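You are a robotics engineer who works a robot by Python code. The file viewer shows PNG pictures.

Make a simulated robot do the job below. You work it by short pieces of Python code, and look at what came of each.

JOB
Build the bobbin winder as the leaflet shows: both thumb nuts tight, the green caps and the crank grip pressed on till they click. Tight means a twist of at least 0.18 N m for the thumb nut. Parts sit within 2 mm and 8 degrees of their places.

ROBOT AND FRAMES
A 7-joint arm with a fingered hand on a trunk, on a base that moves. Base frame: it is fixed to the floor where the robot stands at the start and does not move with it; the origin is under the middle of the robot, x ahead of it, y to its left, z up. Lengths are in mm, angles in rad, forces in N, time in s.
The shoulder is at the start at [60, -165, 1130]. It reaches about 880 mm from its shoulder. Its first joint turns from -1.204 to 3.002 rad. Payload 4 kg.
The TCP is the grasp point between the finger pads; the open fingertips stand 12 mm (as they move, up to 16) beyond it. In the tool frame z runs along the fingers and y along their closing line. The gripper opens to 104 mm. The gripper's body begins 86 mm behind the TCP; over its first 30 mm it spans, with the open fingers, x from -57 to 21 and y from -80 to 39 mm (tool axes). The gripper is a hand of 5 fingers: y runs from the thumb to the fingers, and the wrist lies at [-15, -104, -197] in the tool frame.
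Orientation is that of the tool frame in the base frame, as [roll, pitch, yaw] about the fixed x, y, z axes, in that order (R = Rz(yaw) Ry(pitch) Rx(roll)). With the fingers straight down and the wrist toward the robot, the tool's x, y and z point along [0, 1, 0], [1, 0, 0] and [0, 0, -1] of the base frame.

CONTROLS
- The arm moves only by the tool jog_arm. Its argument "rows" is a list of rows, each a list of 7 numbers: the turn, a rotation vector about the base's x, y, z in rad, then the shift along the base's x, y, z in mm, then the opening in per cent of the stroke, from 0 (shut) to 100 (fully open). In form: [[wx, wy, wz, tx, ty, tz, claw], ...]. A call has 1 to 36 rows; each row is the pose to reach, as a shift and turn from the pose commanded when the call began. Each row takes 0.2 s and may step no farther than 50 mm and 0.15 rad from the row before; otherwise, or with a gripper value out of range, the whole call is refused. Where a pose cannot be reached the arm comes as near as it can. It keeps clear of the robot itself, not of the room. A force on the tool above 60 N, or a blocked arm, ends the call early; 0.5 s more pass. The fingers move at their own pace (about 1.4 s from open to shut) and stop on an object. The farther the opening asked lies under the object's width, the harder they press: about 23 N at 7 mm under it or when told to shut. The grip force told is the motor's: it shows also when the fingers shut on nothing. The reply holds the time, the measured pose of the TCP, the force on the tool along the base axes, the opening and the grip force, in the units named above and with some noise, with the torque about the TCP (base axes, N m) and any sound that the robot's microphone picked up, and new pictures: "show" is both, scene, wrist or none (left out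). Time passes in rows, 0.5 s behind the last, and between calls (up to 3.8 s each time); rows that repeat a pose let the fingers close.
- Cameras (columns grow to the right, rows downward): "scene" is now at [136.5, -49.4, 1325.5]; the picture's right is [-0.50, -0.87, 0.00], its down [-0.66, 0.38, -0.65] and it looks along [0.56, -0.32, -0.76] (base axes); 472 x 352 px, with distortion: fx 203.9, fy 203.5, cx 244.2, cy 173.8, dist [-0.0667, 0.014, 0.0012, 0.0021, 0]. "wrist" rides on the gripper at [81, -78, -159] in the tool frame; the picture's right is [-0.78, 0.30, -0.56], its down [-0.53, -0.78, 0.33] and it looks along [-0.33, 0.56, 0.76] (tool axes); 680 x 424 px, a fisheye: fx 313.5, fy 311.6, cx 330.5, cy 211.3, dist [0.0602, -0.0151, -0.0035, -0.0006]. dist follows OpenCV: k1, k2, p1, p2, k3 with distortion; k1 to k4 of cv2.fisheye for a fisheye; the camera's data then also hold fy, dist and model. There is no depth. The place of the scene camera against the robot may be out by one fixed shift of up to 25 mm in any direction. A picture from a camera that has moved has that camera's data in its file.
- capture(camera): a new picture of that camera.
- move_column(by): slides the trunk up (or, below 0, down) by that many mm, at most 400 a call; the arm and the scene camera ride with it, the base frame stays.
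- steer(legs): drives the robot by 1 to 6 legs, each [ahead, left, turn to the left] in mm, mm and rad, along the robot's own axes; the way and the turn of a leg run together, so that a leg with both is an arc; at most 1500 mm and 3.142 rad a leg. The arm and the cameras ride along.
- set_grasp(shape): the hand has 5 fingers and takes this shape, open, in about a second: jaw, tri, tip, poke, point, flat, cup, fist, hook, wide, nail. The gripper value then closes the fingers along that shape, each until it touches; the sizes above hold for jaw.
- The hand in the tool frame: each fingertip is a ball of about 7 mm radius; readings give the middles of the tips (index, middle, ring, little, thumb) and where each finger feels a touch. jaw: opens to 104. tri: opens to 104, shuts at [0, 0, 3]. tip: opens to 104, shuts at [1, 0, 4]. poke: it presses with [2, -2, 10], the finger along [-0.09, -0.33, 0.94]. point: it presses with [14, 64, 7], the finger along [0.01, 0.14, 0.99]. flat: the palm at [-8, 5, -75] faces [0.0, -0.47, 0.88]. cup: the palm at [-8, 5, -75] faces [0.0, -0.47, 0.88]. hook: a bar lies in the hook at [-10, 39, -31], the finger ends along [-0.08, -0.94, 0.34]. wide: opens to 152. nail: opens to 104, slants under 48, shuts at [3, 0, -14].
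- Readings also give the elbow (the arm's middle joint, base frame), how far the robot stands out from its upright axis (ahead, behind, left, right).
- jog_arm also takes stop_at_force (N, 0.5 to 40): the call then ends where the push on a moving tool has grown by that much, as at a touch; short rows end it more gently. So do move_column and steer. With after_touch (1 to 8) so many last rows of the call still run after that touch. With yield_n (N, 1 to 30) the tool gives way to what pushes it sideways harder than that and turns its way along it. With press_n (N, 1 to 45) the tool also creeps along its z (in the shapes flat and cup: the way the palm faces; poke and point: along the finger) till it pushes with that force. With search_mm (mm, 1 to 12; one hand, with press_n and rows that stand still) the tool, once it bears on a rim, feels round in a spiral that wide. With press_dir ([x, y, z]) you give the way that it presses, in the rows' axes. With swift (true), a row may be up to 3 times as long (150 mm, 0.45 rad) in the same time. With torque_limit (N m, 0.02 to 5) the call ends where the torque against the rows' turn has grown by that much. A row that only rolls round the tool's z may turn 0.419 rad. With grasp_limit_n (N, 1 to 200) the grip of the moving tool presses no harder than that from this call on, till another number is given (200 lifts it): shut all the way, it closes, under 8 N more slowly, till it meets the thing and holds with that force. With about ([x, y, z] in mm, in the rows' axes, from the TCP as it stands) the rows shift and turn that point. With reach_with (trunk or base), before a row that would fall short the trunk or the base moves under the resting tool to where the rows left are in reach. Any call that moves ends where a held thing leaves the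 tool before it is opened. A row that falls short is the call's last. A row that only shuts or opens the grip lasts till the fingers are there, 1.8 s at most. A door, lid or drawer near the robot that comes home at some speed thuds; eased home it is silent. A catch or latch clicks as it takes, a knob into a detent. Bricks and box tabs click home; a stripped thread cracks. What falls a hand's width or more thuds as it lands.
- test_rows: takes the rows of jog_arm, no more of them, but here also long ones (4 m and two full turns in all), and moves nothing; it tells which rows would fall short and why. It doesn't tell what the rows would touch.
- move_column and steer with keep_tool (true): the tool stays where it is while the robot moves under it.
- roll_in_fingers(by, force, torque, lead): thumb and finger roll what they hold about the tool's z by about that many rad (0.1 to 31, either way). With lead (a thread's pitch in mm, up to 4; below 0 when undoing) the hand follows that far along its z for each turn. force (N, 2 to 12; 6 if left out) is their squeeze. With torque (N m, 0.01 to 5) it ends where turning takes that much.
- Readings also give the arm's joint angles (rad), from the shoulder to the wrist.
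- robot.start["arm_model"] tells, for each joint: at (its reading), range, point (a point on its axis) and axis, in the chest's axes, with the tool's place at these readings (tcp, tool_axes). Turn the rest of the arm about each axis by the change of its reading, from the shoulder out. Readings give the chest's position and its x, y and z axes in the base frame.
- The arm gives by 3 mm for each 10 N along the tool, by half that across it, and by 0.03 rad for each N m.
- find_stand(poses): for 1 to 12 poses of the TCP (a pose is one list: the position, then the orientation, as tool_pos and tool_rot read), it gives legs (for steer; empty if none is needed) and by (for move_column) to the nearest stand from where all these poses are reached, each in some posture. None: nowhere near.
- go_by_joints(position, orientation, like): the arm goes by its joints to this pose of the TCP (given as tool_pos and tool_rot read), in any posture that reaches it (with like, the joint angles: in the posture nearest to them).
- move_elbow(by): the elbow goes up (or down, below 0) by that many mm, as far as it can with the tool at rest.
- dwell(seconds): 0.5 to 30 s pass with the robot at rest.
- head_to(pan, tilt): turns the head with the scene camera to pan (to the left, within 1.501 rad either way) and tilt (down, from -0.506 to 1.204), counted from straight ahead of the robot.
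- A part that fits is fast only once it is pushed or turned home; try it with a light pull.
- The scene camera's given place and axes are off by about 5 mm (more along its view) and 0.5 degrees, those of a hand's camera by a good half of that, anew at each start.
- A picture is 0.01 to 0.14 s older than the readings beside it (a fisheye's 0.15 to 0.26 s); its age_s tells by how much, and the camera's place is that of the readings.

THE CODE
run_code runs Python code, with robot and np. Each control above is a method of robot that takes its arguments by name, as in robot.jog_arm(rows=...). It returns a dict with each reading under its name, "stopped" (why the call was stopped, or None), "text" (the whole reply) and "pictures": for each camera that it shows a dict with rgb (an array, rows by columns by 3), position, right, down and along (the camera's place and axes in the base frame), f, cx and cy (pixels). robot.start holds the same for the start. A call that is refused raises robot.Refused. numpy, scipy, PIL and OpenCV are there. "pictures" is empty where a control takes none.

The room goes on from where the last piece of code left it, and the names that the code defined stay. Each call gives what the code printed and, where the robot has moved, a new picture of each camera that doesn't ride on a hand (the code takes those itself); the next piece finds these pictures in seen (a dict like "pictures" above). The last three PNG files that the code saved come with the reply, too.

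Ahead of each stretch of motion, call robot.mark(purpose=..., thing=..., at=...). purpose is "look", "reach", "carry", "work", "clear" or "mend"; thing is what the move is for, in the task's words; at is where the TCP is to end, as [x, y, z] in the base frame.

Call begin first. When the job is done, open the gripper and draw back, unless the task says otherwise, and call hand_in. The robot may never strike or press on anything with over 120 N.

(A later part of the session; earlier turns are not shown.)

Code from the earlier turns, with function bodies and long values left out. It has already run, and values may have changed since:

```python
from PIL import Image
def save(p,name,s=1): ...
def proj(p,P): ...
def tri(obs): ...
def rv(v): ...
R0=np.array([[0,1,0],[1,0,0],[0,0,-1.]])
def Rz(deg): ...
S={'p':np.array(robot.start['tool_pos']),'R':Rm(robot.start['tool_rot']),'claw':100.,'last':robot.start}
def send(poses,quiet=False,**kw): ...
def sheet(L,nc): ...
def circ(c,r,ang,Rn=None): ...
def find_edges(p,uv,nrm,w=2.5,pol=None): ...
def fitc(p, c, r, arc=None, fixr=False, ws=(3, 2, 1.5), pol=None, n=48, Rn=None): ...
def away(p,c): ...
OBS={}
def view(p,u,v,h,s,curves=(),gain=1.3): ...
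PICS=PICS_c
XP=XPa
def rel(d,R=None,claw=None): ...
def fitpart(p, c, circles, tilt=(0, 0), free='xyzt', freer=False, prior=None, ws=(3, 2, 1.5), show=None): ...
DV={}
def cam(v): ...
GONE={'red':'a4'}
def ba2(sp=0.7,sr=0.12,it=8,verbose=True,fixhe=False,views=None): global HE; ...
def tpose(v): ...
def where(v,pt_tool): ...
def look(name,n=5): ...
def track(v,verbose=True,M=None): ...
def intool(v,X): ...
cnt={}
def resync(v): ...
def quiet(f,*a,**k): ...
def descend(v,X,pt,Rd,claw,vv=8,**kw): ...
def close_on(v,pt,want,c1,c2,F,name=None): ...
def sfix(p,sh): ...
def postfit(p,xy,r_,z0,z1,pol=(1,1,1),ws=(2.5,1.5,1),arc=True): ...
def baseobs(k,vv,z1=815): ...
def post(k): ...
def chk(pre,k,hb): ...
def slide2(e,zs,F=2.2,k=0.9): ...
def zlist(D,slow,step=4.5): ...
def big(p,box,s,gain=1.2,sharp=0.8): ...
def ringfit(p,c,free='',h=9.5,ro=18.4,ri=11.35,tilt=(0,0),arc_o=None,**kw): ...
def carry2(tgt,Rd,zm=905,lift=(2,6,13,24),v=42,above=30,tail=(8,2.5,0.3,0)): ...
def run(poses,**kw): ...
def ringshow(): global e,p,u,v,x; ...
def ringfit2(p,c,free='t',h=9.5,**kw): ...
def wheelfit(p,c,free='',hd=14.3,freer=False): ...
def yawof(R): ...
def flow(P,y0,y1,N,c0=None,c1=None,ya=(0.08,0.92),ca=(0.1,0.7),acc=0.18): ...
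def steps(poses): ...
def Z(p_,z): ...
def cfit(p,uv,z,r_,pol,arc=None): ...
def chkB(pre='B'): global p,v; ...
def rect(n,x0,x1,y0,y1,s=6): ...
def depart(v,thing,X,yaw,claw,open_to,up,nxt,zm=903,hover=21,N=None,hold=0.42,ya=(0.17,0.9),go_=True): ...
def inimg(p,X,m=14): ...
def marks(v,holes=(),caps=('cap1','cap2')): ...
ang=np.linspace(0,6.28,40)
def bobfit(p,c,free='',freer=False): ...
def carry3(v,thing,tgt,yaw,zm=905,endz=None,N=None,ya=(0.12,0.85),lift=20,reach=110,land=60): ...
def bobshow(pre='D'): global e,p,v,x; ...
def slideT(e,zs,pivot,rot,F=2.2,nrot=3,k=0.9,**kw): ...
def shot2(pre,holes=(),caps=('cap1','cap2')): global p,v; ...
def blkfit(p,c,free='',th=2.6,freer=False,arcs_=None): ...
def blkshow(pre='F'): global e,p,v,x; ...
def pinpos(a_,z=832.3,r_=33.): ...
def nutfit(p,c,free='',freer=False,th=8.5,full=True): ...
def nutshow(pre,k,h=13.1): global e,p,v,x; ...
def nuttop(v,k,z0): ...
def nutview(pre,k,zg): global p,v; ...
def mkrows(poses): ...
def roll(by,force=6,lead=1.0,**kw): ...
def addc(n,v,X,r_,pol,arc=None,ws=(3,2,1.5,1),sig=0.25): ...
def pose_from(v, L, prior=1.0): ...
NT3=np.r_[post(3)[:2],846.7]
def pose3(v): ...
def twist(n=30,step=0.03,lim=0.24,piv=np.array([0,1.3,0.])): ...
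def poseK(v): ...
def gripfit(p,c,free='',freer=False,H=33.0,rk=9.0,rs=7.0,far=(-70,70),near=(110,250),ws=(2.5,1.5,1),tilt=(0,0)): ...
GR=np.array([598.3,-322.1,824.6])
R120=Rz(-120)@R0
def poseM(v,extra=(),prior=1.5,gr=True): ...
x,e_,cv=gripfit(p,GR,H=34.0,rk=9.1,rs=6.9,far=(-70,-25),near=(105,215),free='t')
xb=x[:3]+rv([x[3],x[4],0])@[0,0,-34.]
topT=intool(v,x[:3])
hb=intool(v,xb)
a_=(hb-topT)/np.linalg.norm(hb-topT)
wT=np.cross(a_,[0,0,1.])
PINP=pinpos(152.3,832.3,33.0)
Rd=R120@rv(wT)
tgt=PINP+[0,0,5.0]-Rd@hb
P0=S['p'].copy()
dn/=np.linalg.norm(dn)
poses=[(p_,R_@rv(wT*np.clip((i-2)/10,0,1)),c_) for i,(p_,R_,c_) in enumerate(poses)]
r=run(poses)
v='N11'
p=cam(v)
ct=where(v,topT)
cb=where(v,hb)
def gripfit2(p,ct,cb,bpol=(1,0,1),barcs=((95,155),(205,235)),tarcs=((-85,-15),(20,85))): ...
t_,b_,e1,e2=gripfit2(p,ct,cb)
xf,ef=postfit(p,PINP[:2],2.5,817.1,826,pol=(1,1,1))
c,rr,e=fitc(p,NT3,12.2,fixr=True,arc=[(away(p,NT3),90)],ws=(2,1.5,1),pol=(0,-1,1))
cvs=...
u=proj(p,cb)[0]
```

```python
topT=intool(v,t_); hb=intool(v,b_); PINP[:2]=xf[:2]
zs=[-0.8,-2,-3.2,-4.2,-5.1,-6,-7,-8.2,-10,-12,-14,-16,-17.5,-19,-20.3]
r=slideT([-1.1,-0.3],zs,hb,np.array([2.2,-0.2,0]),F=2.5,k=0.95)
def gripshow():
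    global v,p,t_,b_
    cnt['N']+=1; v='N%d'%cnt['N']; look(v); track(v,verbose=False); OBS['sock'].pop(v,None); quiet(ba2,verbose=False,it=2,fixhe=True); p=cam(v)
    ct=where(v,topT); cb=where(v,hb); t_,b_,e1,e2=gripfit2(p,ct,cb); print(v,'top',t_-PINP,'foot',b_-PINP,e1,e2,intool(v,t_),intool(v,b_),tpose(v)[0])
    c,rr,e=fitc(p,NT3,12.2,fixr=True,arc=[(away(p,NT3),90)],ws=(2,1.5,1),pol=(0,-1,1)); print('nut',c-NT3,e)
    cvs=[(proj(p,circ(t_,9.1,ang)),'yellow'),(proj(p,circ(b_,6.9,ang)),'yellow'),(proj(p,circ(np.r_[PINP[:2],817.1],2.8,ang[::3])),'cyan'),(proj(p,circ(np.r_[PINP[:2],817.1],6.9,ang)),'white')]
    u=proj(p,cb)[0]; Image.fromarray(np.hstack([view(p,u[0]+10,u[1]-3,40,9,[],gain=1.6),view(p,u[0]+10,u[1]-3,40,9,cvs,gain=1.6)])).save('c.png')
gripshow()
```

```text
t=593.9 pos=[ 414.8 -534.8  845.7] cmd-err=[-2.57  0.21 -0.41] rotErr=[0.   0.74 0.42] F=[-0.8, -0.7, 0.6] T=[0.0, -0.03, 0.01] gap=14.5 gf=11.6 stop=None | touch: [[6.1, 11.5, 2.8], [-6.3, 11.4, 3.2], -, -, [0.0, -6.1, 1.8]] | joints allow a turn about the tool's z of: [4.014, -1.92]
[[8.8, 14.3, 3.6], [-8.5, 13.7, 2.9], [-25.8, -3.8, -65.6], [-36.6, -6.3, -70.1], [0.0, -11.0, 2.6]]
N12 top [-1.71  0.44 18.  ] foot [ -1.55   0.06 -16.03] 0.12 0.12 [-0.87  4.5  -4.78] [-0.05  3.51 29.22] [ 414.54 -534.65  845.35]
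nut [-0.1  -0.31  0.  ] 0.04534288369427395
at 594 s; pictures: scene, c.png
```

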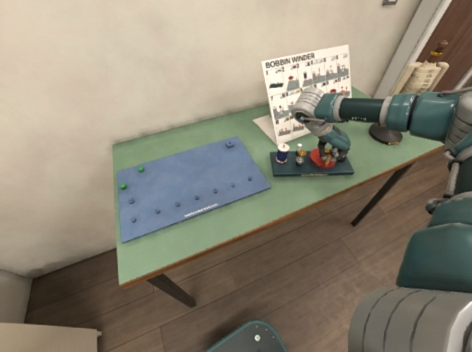

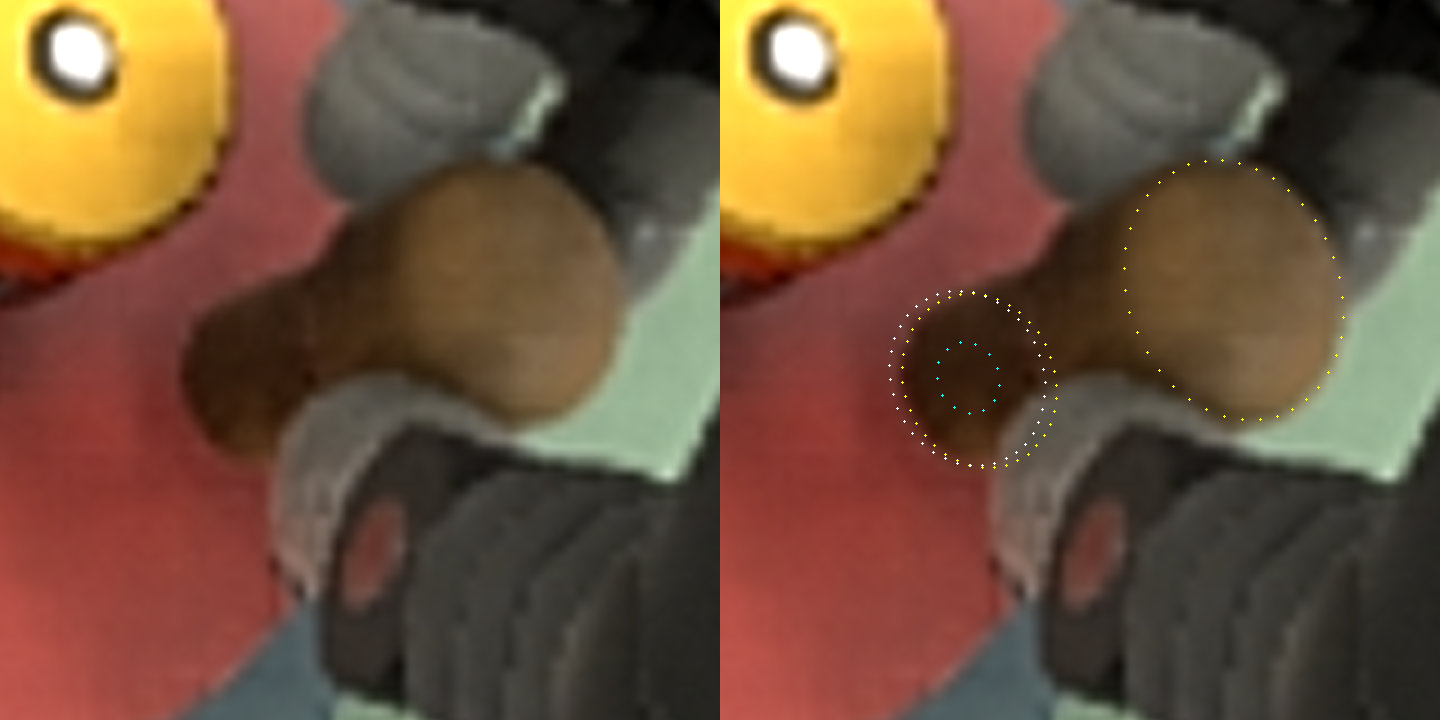

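```python
robot.mark(purpose='work',thing='wooden crank grip',at=[414.6,-534.8,843.5])
def press(D,F,step=0.8,**kw):
    zs=np.arange(step,D+0.01,step); r=send([rel([0,0,-z]) for z in zs],stop_at_force=F,**kw)
    print({k:r[k] for k in r if k not in ('text','pictures','chest axes','chest position','stands out','head pan, tilt','robot x, y, heading','trunk travel left (down, up)','joint angles','elbow','tool_rot','shape','stopped','touch')}); return r
r=press(11,16,grasp_limit_n=22); gripshow()
```

```text
t=597.5 pos=[ 415.1 -536.3  843.6] cmd-err=[0. 0. 0.] rotErr=[0. 0. 0.] F=[-1.1, 0.7, 5.9] T=[-0.02, 0.0, -0.01] gap=13.1 gf=22.0 stop=stopped in row 13: the force on the tool changed by as much as was asked; the commanded pose now lies on the row's line, as far along as the tool got | touch: [[4.7, 10.7, 2.4], [-6.8, 10.0, 3.0], -, -, [-1.0, -6.1, 2.1]] | joints allow a turn about the tool's z of: [4.014, -1.92] | heard: snap | stopped in row 13: the force on the tool changed by as much as was asked; the commanded pose now lies on the row's line, as far along as the tool got
{'time': 597.5, 'tool_pos': [415.1, -536.3, 843.6], 'force': [-1.1, 0.7, 5.9], 'torque': [-0.02, 0.0, -0.01], 'finger_gap': 13.1, 'gripper_force': 22.0, 'fingertips': [[7.1, 13.8, 2.9], [-8.6, 13.7, 3.2], [-25.8, -3.8, -65.6], [-36.6, -6.3, -70.1], [0.0, -11.0, 2.6]], "joints allow a turn about the tool's z of": [4.014, -1.92], 'heard': 'snap', 'stopped in row 13': "the force on the tool changed by as much as was asked; the commanded pose now lies on the row's line, as far along as the tool got"}
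N13 top [-2.68 -0.15 15.58] foot [ -1.67  -0.4  -18.45] 0.09 0.09 [-2.17  4.93 -4.75] [-0.88  3.38 29.23] [ 414.95 -535.54  842.93]
nut [-0.38 -0.18  0.  ] 0.10012367655623042
at 597 s; pictures: scene, c.png
```

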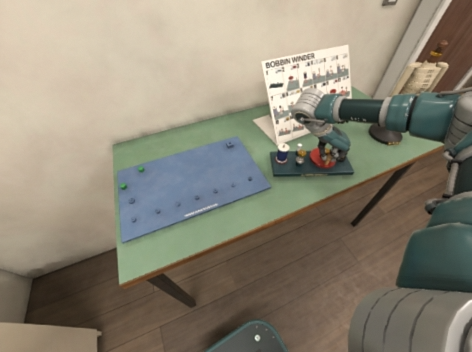

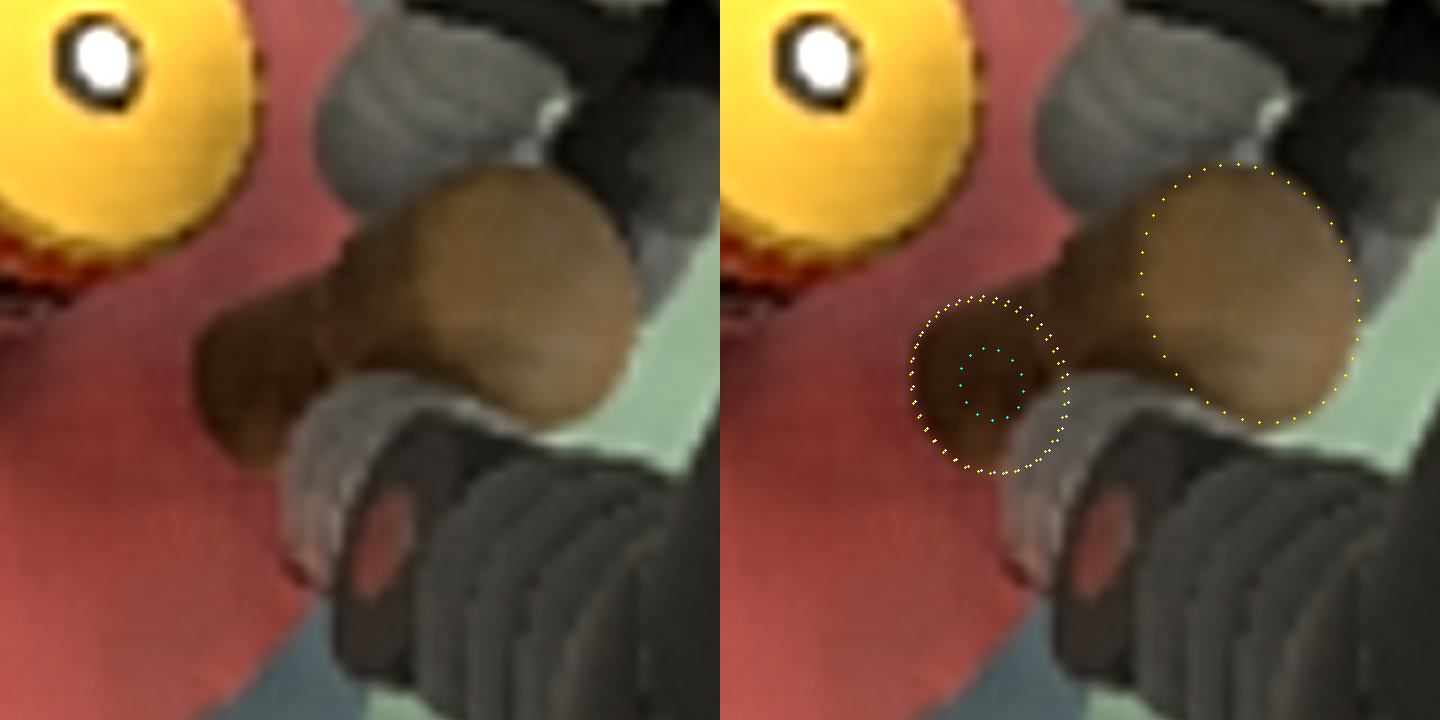

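```python
r=send([rel([0,0,z]) for z in (1.0,2.0,2.8,3.4,3.8,3.8,3.8)],stop_at_force=8.5); print(r.get('mean force'),r.get('heard')); gripshow()
```

```text
t=599.0 pos=[ 415.6 -536.1  845.9] cmd-err=[ 0.5  0.2 -1.5] rotErr=[0.01 0.26 0.12] F=[0.4, -0.2, -1.5] T=[0.01, -0.02, 0.01] gap=12.7 gf=21.6 stop=None | mean force: [0.81, -0.21, -1.58] | touch: [[4.7, 9.6, 3.5], [-7.3, 9.6, 2.7], -, -, [-0.5, -6.1, 1.8]] | joints allow a turn about the tool's z of: [4.014, -1.92]
[0.81, -0.21, -1.58] None
N14 top [-1.54 -0.7  18.02] foot [ -1.72  -0.22 -16.01] 0.13 0.16 [-1.43  4.55 -4.77] [-1.46  2.94 29.22] [ 415.25 -536.05  845.36]
nut [-0.29 -0.36  0.  ] 0.10445007771304521
at 599 s; pictures: scene, c.png
```

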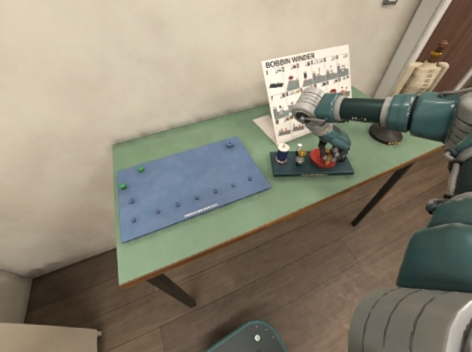

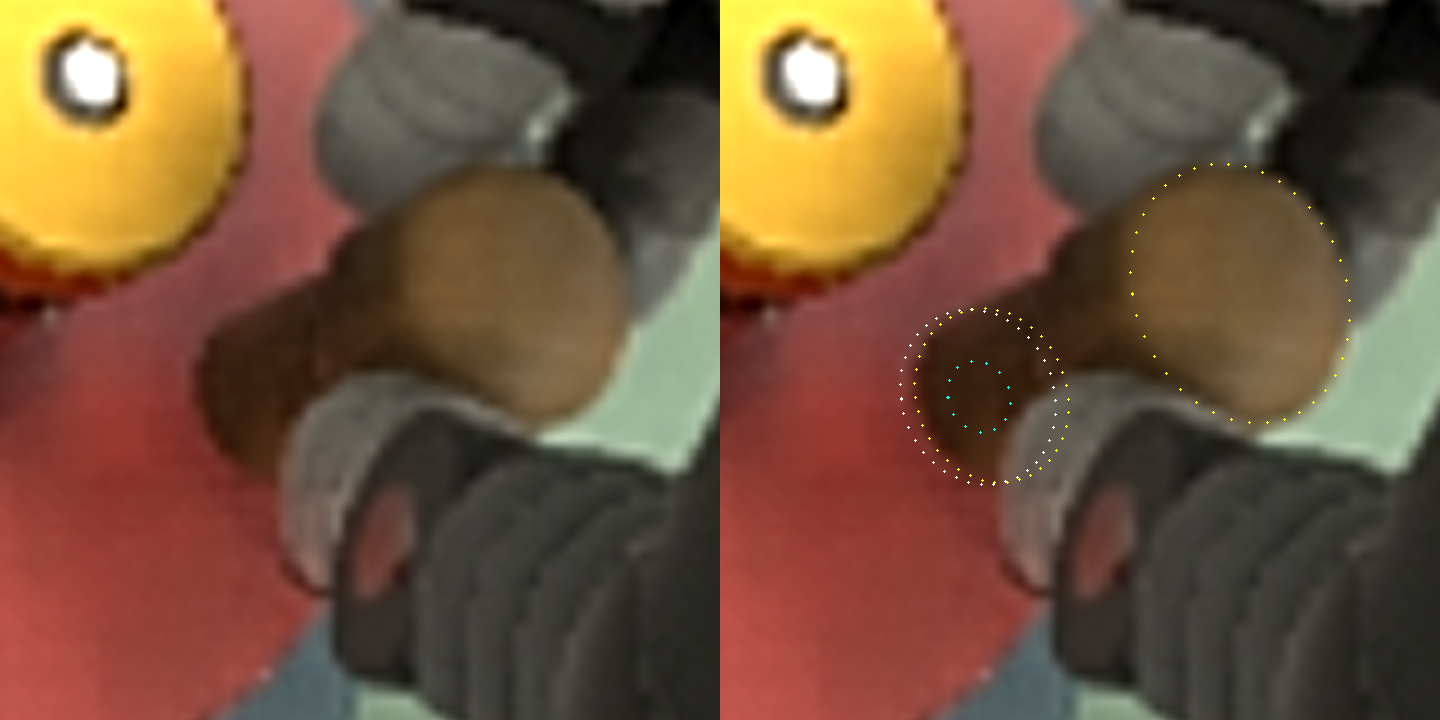

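```python
for n in ('N11','N12','N13','N14'):
    q=cam(n); out=[]
    for a0,a1 in ((95,120),(125,142),(172,200),(205,235),(-40,-10),(10,50)):
        an=np.radians(np.linspace(a0,a1,14)); c0=np.r_[post(3)[:2],817.1]
        uv=proj(q,circ(c0,45,an)); tg=proj(q,circ(c0,45,an+0.01))-uv; nr=np.c_[tg[:,1],-tg[:,0]]; nr/=np.linalg.norm(nr,axis=1)[:,None]; nr*=np.sign(((proj(q,circ(c0,46,an))-uv)*nr).sum(1))[:,None]
        e_,b=find_edges(q,uv,nr,4,(-1,0.3,0.3)); off=((e_-uv)*nr).sum(1); sz=((proj(q,circ(c0+[0,0,1],45,an))-uv)*nr).sum(1)
        out.append((a0,round(float(np.median(off)),2),round(float(np.median(sz)),2)))
    print(n,out)
L=[]
for n in ('N12','N13','N14'):
    q=cam(n); u=proj(q,np.r_[PINP[:2],817.1])[0]; L.append(view(q,u[0]-5,u[1],42,6,[(proj(q,circ(np.r_[post(3)[:2],817.1],45,np.linspace(0,6.28,120))),'cyan'),(proj(q,circ(np.r_[PINP[:2],817.1],6.9,ang)),'white')],gain=2.0))
Image.fromarray(np.hstack(L)).save('c.png')
```

```text
N11 [(95, 0.14, 0.12), (125, -0.45, 0.4), (172, -0.84, 0.7), (205, -0.85, 0.73), (-40, -0.09, -0.06), (10, 0.21, -0.39)]
N12 [(95, 0.04, 0.2), (125, 0.01, 0.5), (172, -2.64, 0.8), (205, -0.57, 0.82), (-40, -0.33, -0.09), (10, 0.32, -0.44)]
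N13 [(95, -0.49, 0.21), (125, -1.23, 0.51), (172, 0.18, 0.81), (205, -0.91, 0.83), (-40, 0.14, -0.09), (10, -0.19, -0.45)]
N14 [(95, 0.46, 0.21), (125, -0.13, 0.51), (172, -0.98, 0.8), (205, 0.02, 0.82), (-40, -0.42, -0.1), (10, -0.03, -0.44)]
at 599 s; pictures: c.png
```

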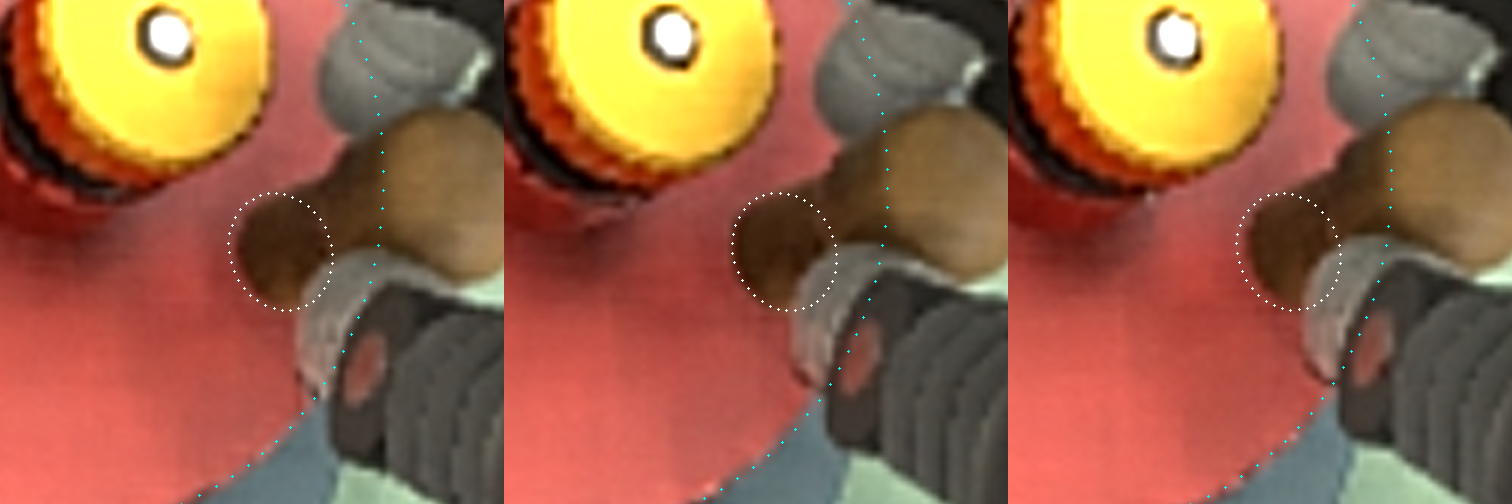

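```python
r=send([rel([0,0,z]) for z in (0.7,1.3,1.7,1.7,1.7,1.7)],stop_at_force=3.5); print(r.get('mean force'),r.get('heard')); gripshow()
```

```text
t=600.4 pos=[ 414.5 -534.7  845.1] cmd-err=[0. 0. 0.] rotErr=[0. 0. 0.] F=[1.6, -0.5, -2.1] T=[0.0, -0.03, 0.02] gap=12.6 gf=22.3 stop=stopped in row 5: the force on the tool changed by as much as was asked; the commanded pose now lies on the row's line, as far along as the tool got | mean force: [2.51, -1.22, -3.97] | touch: [[4.8, 9.9, 4.5], [-7.1, 9.5, 2.7], -, -, [-0.1, -6.2, 1.2]] | joints allow a turn about the tool's z of: [4.014, -1.92] | stopped in row 5: the force on the tool changed by as much as was asked; the commanded pose now lies on the row's line, as far along as the tool got
[2.51, -1.22, -3.97] None
N15 top [-1.24 -0.14 18.15] foot [ -1.58  -0.16 -15.88] 0.14 0.08 [-1.05  4.4  -4.78] [-1.04  3.29 29.23] [ 415.16 -535.43  845.49]
nut [-0.19 -0.32  0.  ] 0.08386543865140542
at 600 s; pictures: scene, c.png
```

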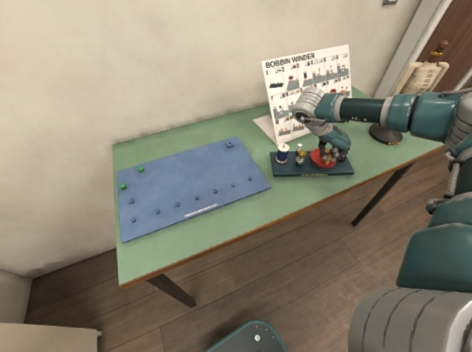

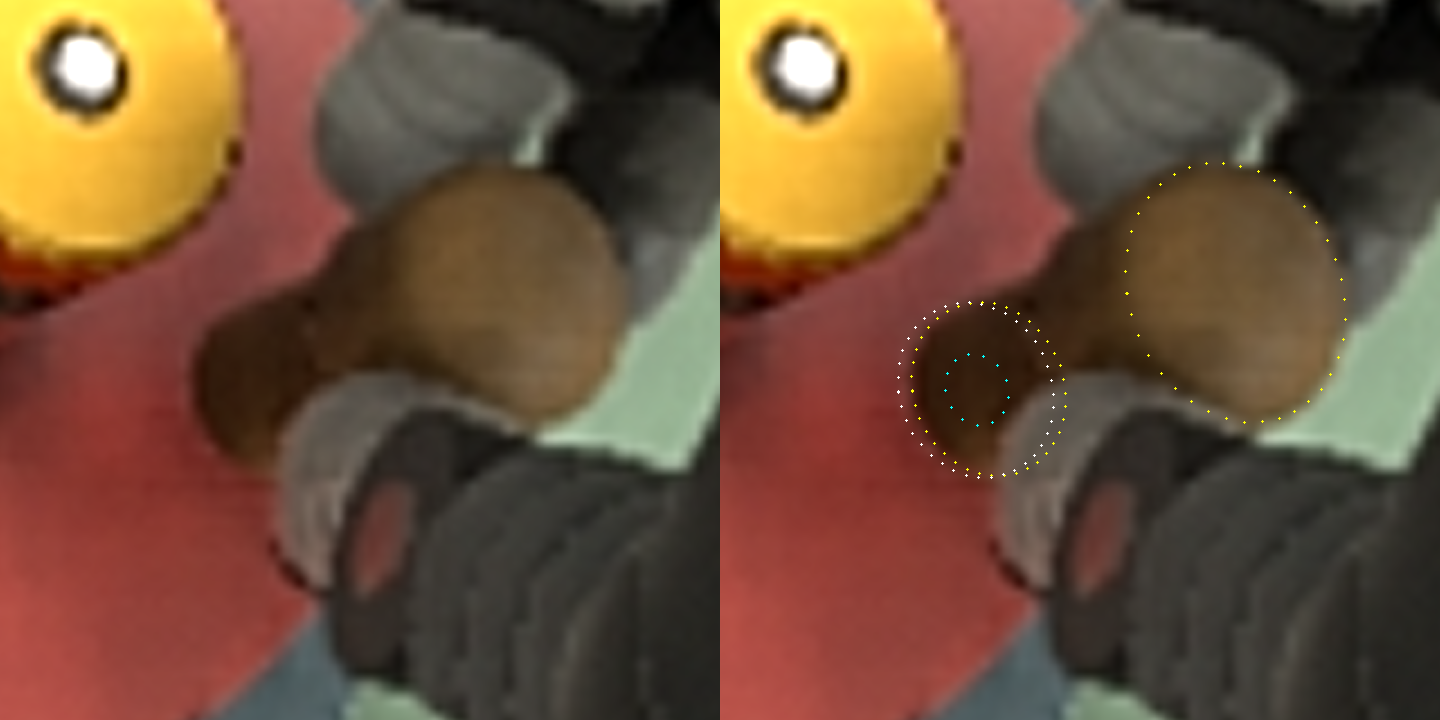

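```python
robot.mark(purpose='clear',thing='wooden crank grip',at=[415.0,-535.0,872.0])
r=send([rel([0,0,-0.9]),rel([0,0,-1.0],claw=27.)]); print(r.get('heard'))
gripshow()
for z in (817.1,818.,819.):
    t2,b2,e1,e2=gripfit2(p,np.r_[PINP[:2],z+34],np.r_[PINP[:2],z],barcs=((95,250),)); d=b2-post(3); print(z,t2-PINP,b2-PINP,np.hypot(*d[:2]),np.degrees(np.arctan2(d[1],d[0])))
```

```text
t=602.1 pos=[ 414.1 -536.2  845.4] cmd-err=[-0.4 -1.5  1.3] rotErr=[0. 0. 0.] F=[0.0, -0.3, 0.0] T=[0.01, 0.01, -0.01] gap=29.8 gf=0.1 stop=None | joints allow a turn about the tool's z of: [4.014, -1.92]
None
N16 top [-0.51  0.28 17.86] foot [ -0.72   0.25 -16.16] 0.07 0.12 [-0.21  4.01 -4.8 ] [-0.06  2.85 29.2 ] [ 414.96 -534.94  845.21]
nut [ 0.14 -0.42  0.  ] 0.10002273588454895
817.1 [ 0.24  0.51 18.8 ] [ -0.19   0.4  -15.2 ] 33.11935432388424 151.2231992640545
818.0 [ 0.99  0.74 19.7 ] [  0.34   0.6  -14.3 ] 32.75714765329944 150.48254166174945
819.0 [ 1.84  0.98 20.7 ] [  0.93   0.82 -13.3 ] 32.36055828076733 149.62238147850732
at 602 s; pictures: scene, c.png
```

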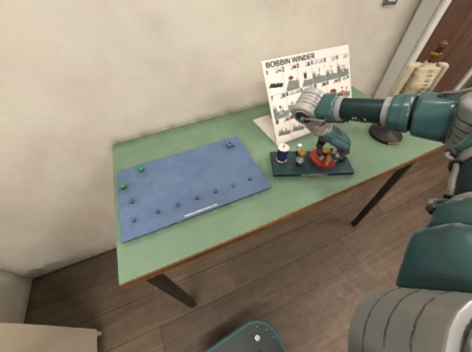

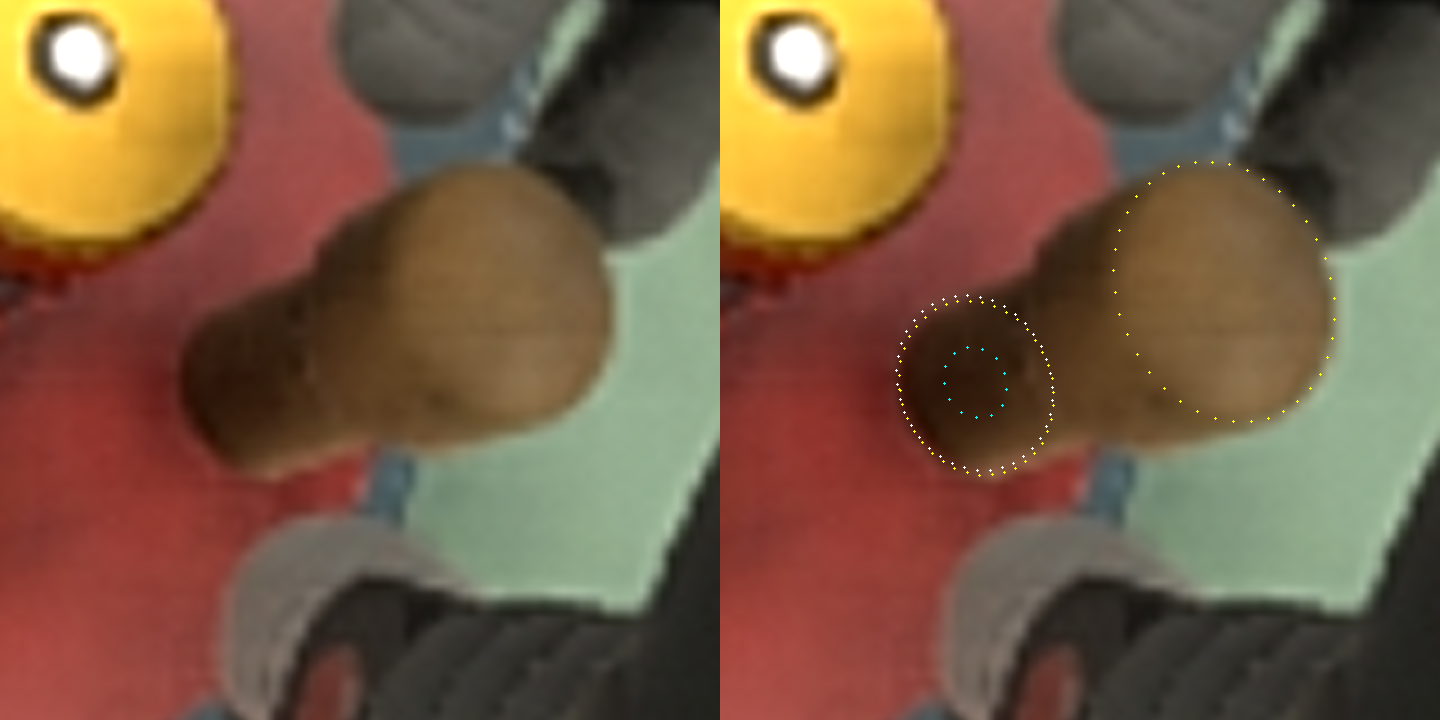

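```python
for yw in (-45,-35): print(yw,robot.test_rows(rows=mkrows([(np.array([520,-350,897.]),Rz(-95)@R0,50),(XP['cap2']+[0,0,21],Rz(yw)@R0,50),(XP['cap2']+[0,0,-4],Rz(yw)@R0,50)]))['text'].split('\n')[0])
```

```text
-45 every row is in reach
-35 every row is in reach
at 602 s; pictures: scene
```

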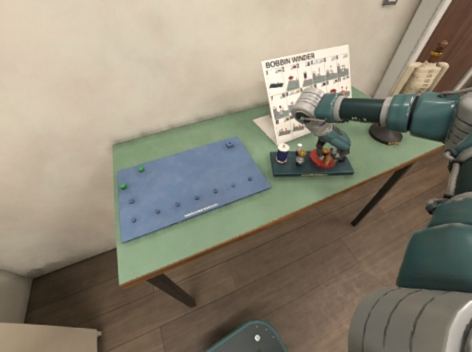

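```python
R35=Rz(-35)@R0
r=depart(v,'wooden crank grip',XP['cap2'],-35,31,None,27,'green cap',zm=897,hold=0.3,ya=(0.12,0.85))
shot2('O',())
def capfit(p,c,free='',freer=False,full=True,h=14.3):
    a=away(p,c)
    C=[(0,8.8,[(a-85,a+85)] if full else [(a-75,a-15),(a+50,a+90)],(0.5,-1,0.7)),(0,8.8,[(a+120,a+240)] if full else [(a+115,a+215)],(0,-1,0)),(-h,8.7,[(a+110,a+250)] if full else [(a+105,a+200)],(0.5,-0.6,1))]
    return fitpart(p,c,C,free=free,freer=freer,ws=(2.5,1.5,1))
x,e_,cv=capfit(p,XP['cap2']); print(x,e_,intool(v,x[:3]),intool(v,XP['cap2']))
u=proj(p,XP['cap2'])[0]; Image.fromarray(view(p,u[0],u[1],40,11,cv,gain=1.6)).save('c.png'); save(PICS[v],'w.png',2)
```

```text
28 (np.float64(34.23435881318076), np.float64(0.08325864591919926))
t=608.1 pos=[727.1  13.1 826.2] cmd-err=[ 1.4  -0.62  0.26] rotErr=[-0.02  0.27 -0.05] F=[-0.2, -0.4, 0.5] T=[-0.04, -0.03, 0.0] gap=32.7 gf=0.1 stop=None | joints allow a turn about the tool's z of: [0.349, -1.047]
cap1 O11 [-1.22 -0.28  0.  ] 0.11
[('cap1', [0.2, 0.4]), ('matfl', [-0.3, -0.7]), ('tfl', [-0.1, -0.0])] [727.44  13.06 825.06] [ 0.6  -0.1  -0.98]
[725.61  13.62 804.99   0.     0.     8.8    8.8    8.7 ] 0.07512324446270599 [-0.53 -1.77 20.08] [-0.39 -1.77 20.08]
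at 608 s; pictures: scene, c.png, w.png
```

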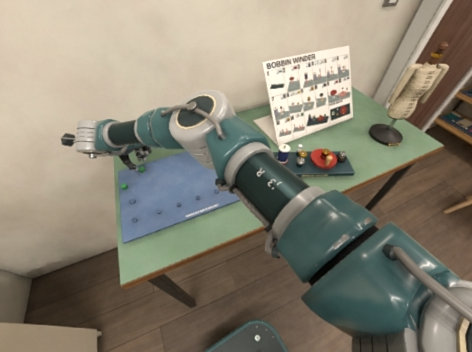

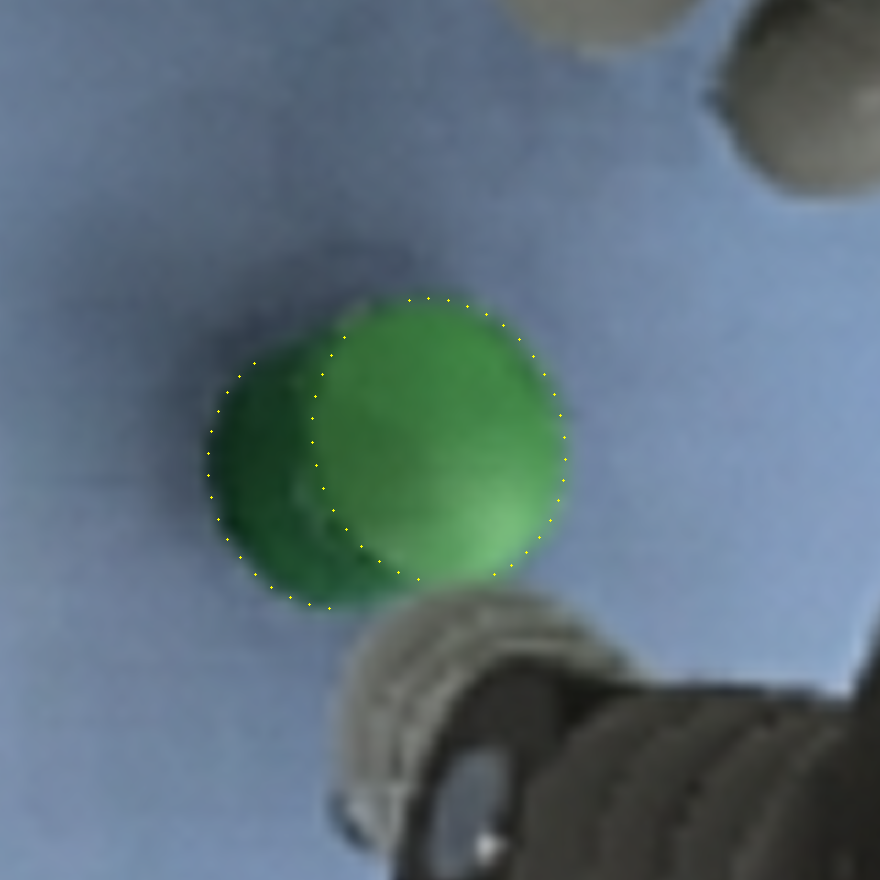

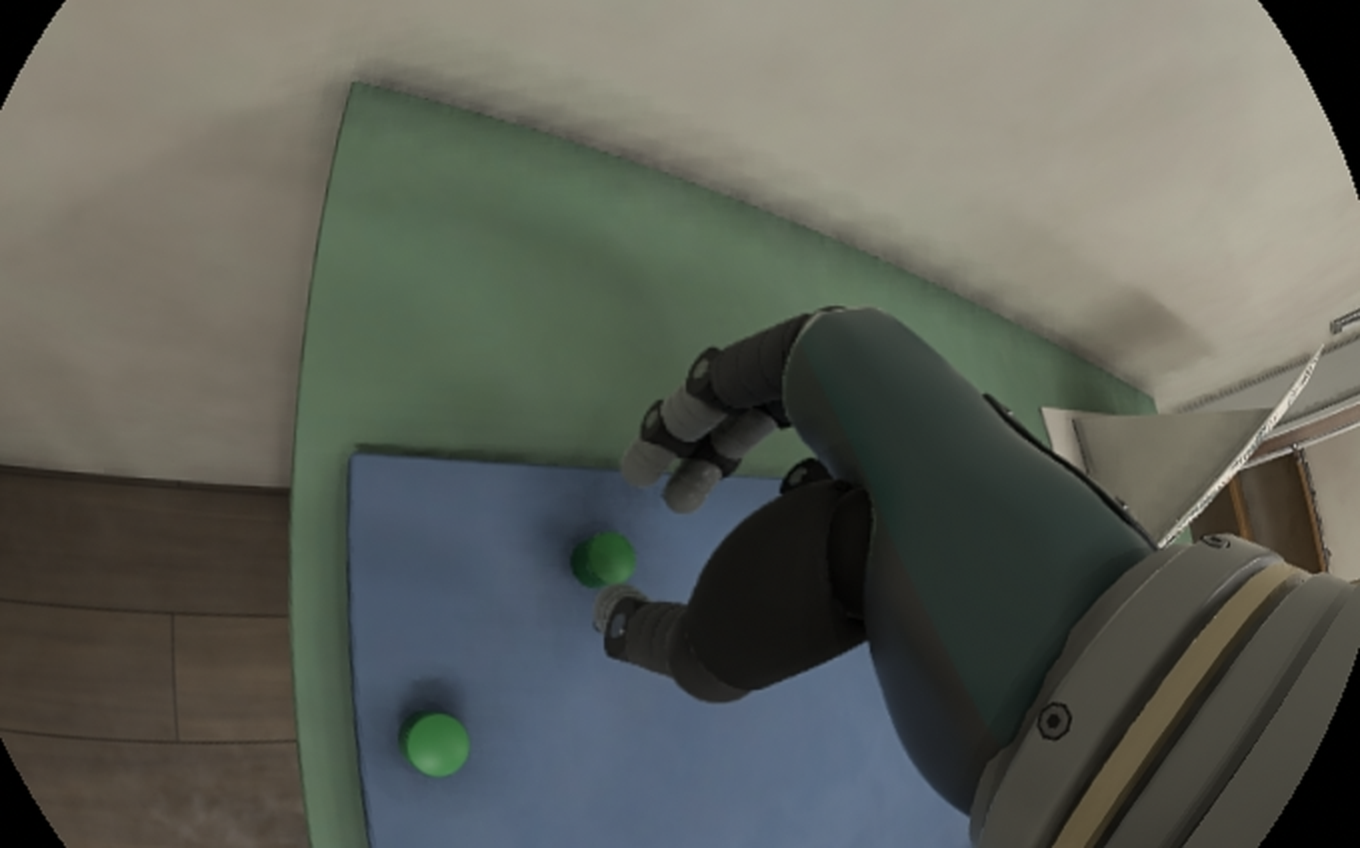

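```python
C2=XP['cap2'].copy()
r=descend(v,x[:3],[-0.1,2.7,-2.4],R35,26.,vv=7,stop_at_force=3.0)
shot2('O',(),('cap1',)); x,e_,cv=capfit(p,C2); print(x,e_,intool(v,x[:3]),intool(v,C2),r['fingertips'])
u=proj(p,C2)[0]; Image.fromarray(view(p,u[0],u[1],40,11,cv,gain=1.6)).save('c.png')
```

```text
t=609.7 pos=[722.8  17.4 803.6] cmd-err=[1.09 1.48 0.13] rotErr=[-0.16 -0.03 -0.16] F=[-0.1, 0.2, 0.3] T=[-0.01, -0.02, 0.02] gap=27.7 gf=0.1 stop=None | joints allow a turn about the tool's z of: [0.349, -1.047]
cap1 O12 [-0.75  1.54  0.  ] 0.14
[('cap1', [-0.1, 0.1]), ('standb', [-0.0, 0.7]), ('tfl', [-0.2, -0.4])] [723.34  15.4  803.04] [ 0.62 -1.11 -0.32]
[725.82  13.9  804.99   0.     0.     8.8    8.8    8.7 ] 0.14801293768742058 [ 0.19  2.9  -1.94] [-0.01  2.9  -1.94] [[9.5, 20.1, 3.8], [-8.6, 19.9, 4.4], [-24.2, -7.6, -54.6], [-36.8, -8.0, -62.1], [-0.5, -21.4, 3.0]]
at 610 s; pictures: scene, c.png
```

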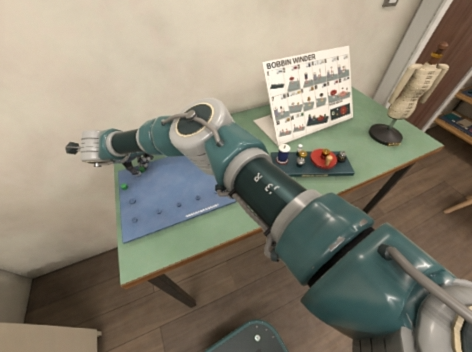

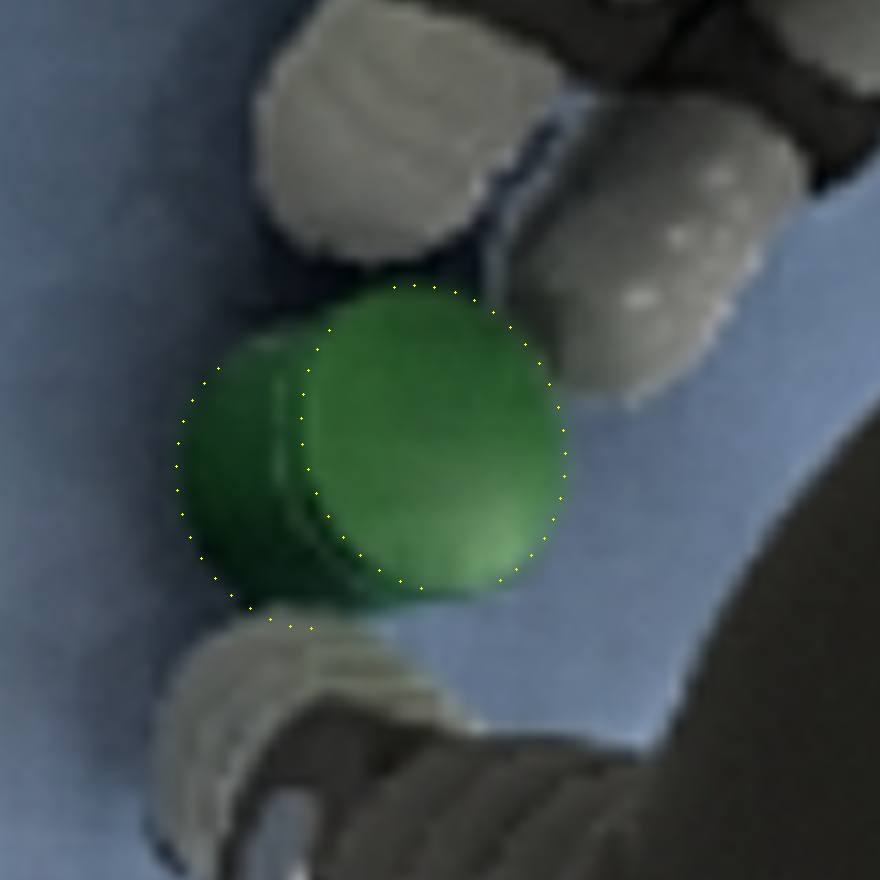

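```python
r=close_on(v,intool(v,x[:3]),np.array([0.0,2.5,-2.6]),22,3,10); print(r.get('touch'))
GONE['cap2']='O13'; shot2('O',(),('cap1',)); OBS['cap2'].pop(v,None); p=marks(v,(),())
x,e_,cv=capfit(p,C2,full=False); print(x,e_,intool(v,x[:3]))
x2,e_,_=capfit(p,C2,full=False,free='t'); print(x2,np.degrees(x2[3:5]),e_)
u=proj(p,C2)[0]; Image.fromarray(view(p,u[0],u[1],40,11,cv,gain=1.8)).save('c.png')
```

```text
t=611.3 pos=[722.7  15.6 803.4] cmd-err=[ 0.54 -0.25  0.59] rotErr=[-0.26  0.03 -0.1 ] F=[-0.2, 0.0, -0.5] T=[-0.01, -0.01, 0.0] gap=11.8 gf=3.9 stop=None | mean force: [-0.2, 0.04, 0.2] | touch: [[5.0, 7.7, 3.1], -, -, -, [0.0, -8.1, 1.2]] | joints allow a turn about the tool's z of: [0.349, -1.047]
[[8.6, 13.5, 4.6], [-8.0, 12.8, 3.8], [-24.2, -7.6, -54.6], [-36.9, -7.6, -60.9], [0.5, -14.4, 3.1]]
[[5.0, 7.7, 3.1], None, None, None, [0.0, -8.1, 1.2]]
cap1 O13 [-1.25  0.01  0.  ] 0.1
[('cap1', [0.2, 0.3]), ('matfl', [-0.3, -0.7]), ('standb', [0.0, 0.7]), ('tfl', [-0.0, -0.0])] [723.68  15.58 802.13] [ 0.69 -0.17 -0.91]
[('cap1', [0.2, 0.3]), ('matfl', [-0.3, -0.7]), ('standb', [0.0, 0.7]), ('tfl', [-0.0, -0.0])] [723.68  15.58 802.13] [ 0.69 -0.17 -0.91]
[725.78  15.1  804.99   0.     0.     8.8    8.8    8.7 ] 0.14331683887600521 [ 0.81  2.   -2.85]
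[725.76  15.09 804.99   0.    -0.01   8.8    8.8    8.7 ] [ 0.13 -0.69] 0.17298484464646238
at 611 s; pictures: scene, c.png
```

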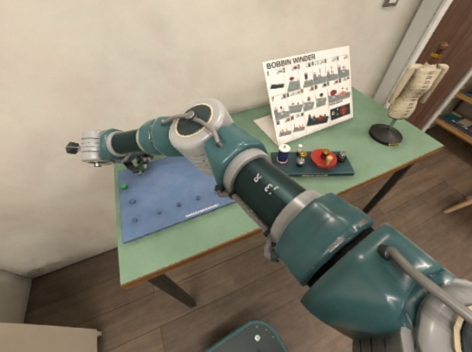

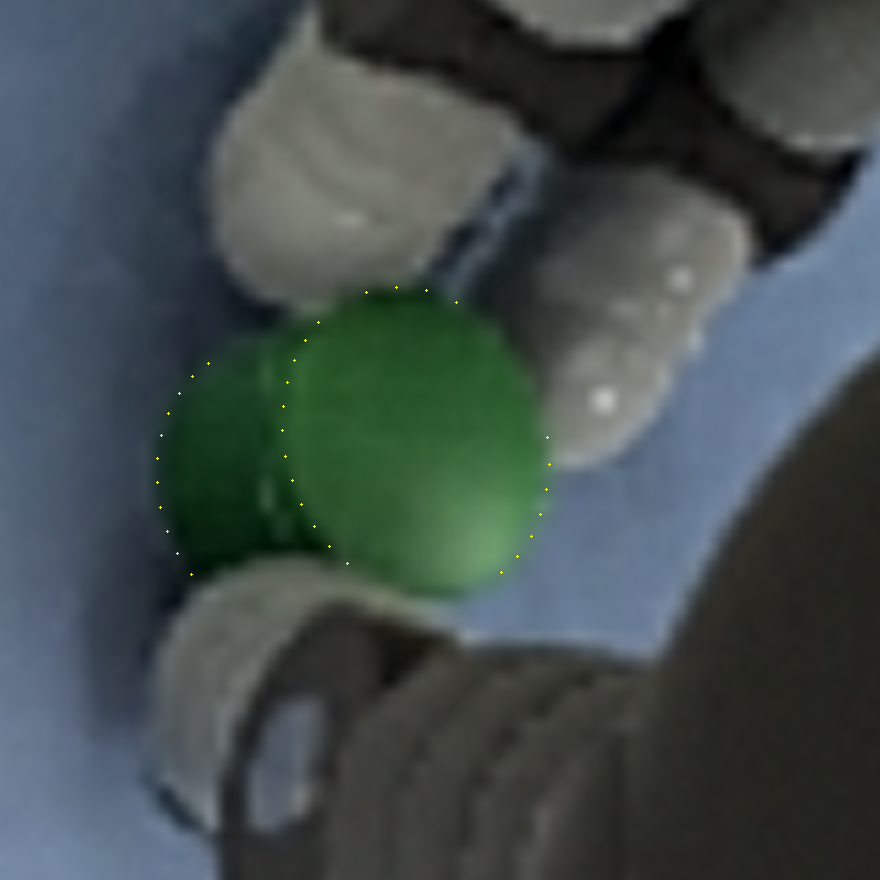

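```python
hb=intool(v,x[:3])+[0,0,14.3]; vcap=v
P1=np.array([515.5,-429.3,871.]); L=[]; CEN={}
for n in ('F11','F14','J11','H11','H12','K11','K12','E12'):
    q=cam(n); u=proj(q,P1-[0,0,4])[0].round(); CEN[n]=u
    L.append(view(q,u[0],u[1],15,12,[(proj(q,circ(P1,2,ang[::3])),'red'),(proj(q,circ([*P1[:2],860.5],3,ang[::3])),'cyan')],gain=1.2))
    try:
        c,rr,e=fitc(q,np.r_[P1[:2],860.5],18.5,arc=[(away(q,P1),60),(away(q,P1)+180,60)],ws=(3,2,1.5),pol=(-1,-1,-1)); print(n,c,round(rr,2),round(e,2),(q['position']-P1).round())
    except Exception as ex: print(n,'x')
Image.fromarray(sheet(L,4)).save('c.png')
```

```text
F11 [ 516.68 -428.79  860.5 ] 18.86 0.07 [ -9. -34. 146.]
F14 [ 516.77 -428.7   860.5 ] 18.84 0.08 [ -6. -35. 126.]
J11 [ 516.96 -429.12  860.5 ] 18.86 0.12 [ -7. -38. 153.]
H11 [ 516.77 -428.03  860.5 ] 18.89 0.12 [ 27.  45. 164.]
H12 [ 516.86 -428.07  860.5 ] 18.94 0.12 [ 25.  45. 149.]
K11 [ 517.01 -429.95  860.5 ] 19.21 0.18 [  20. -123.  167.]
K12 [ 516.92 -429.31  860.5 ] 18.49 0.2 [  22. -123.  144.]
E12 [ 516.98 -425.58  860.5 ] 19.07 0.13 [ 38. 423.  90.]
at 611 s; pictures: c.png
```

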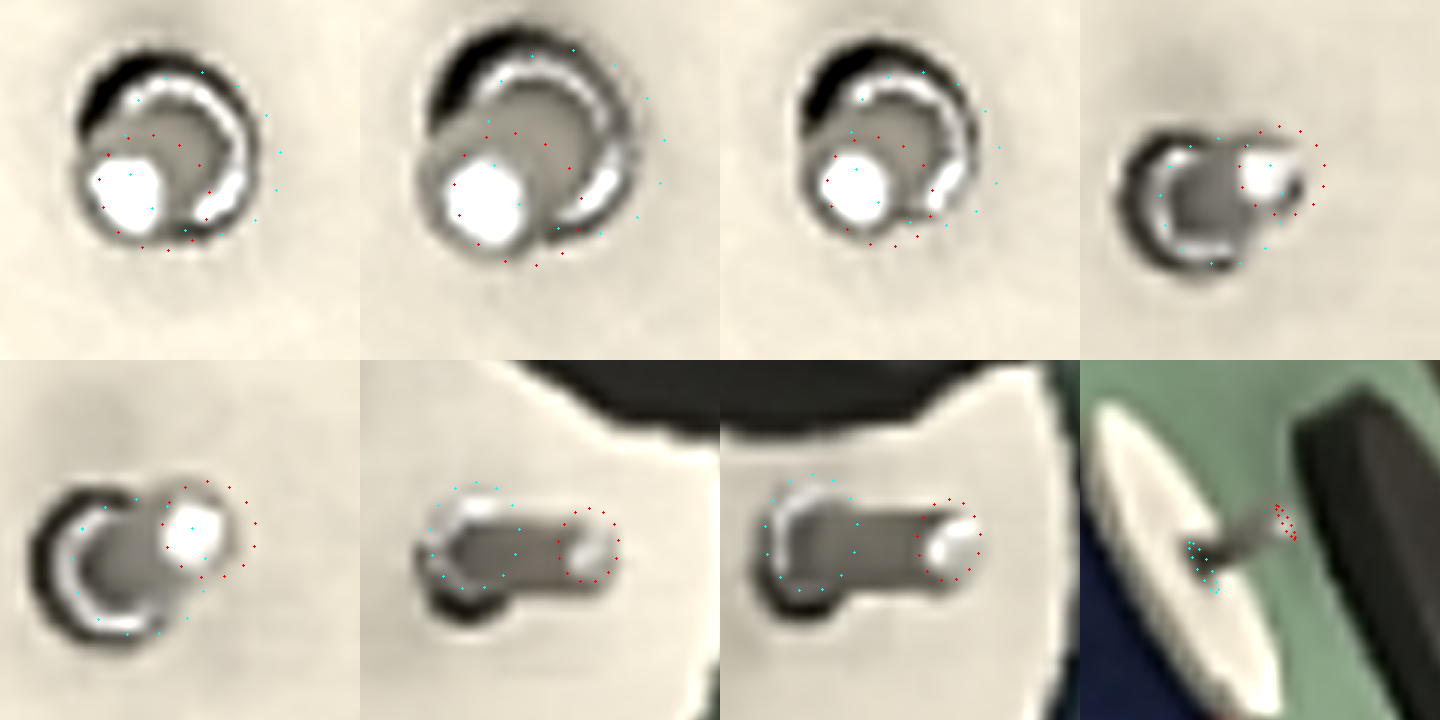

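```python
tp={'F11':(128,195),'F14':(485-360,198),'J11':(856-720,190),'H11':(1268-1080,175),'H12':(194,535-360),'K11':(593-360,558-360),'K12':(955-720,547-360),'E12':(1280-1080,524-360)}
ob=[(cam(n),CEN[n]-15+(np.array(uv)+.5)/12) for n,uv in tp.items()]
X1,res=tri(ob); print(X1,res)
ob=[]
for n in tp:
    q=cam(n); c,rr,e=fitc(q,np.r_[516.8,-428.7,860.0],18.9,arc=[(away(q,P1),60),(away(q,P1)+180,60)],ws=(3,2,1.5),pol=(-1,-1,-1)); ob.append((q,proj(q,c)[0]))
XS,res=tri(ob); print(XS,res)
```

```text
[ 516.02 -428.68  870.74] [0.22 0.33 0.25 0.19 0.17 0.05 0.31 0.41]
[ 516.78 -428.55  859.55] [0.05 0.1  0.42 0.29 0.22 0.23 0.02 0.3 ]
at 611 s; pictures: none, as the robot has not moved
```

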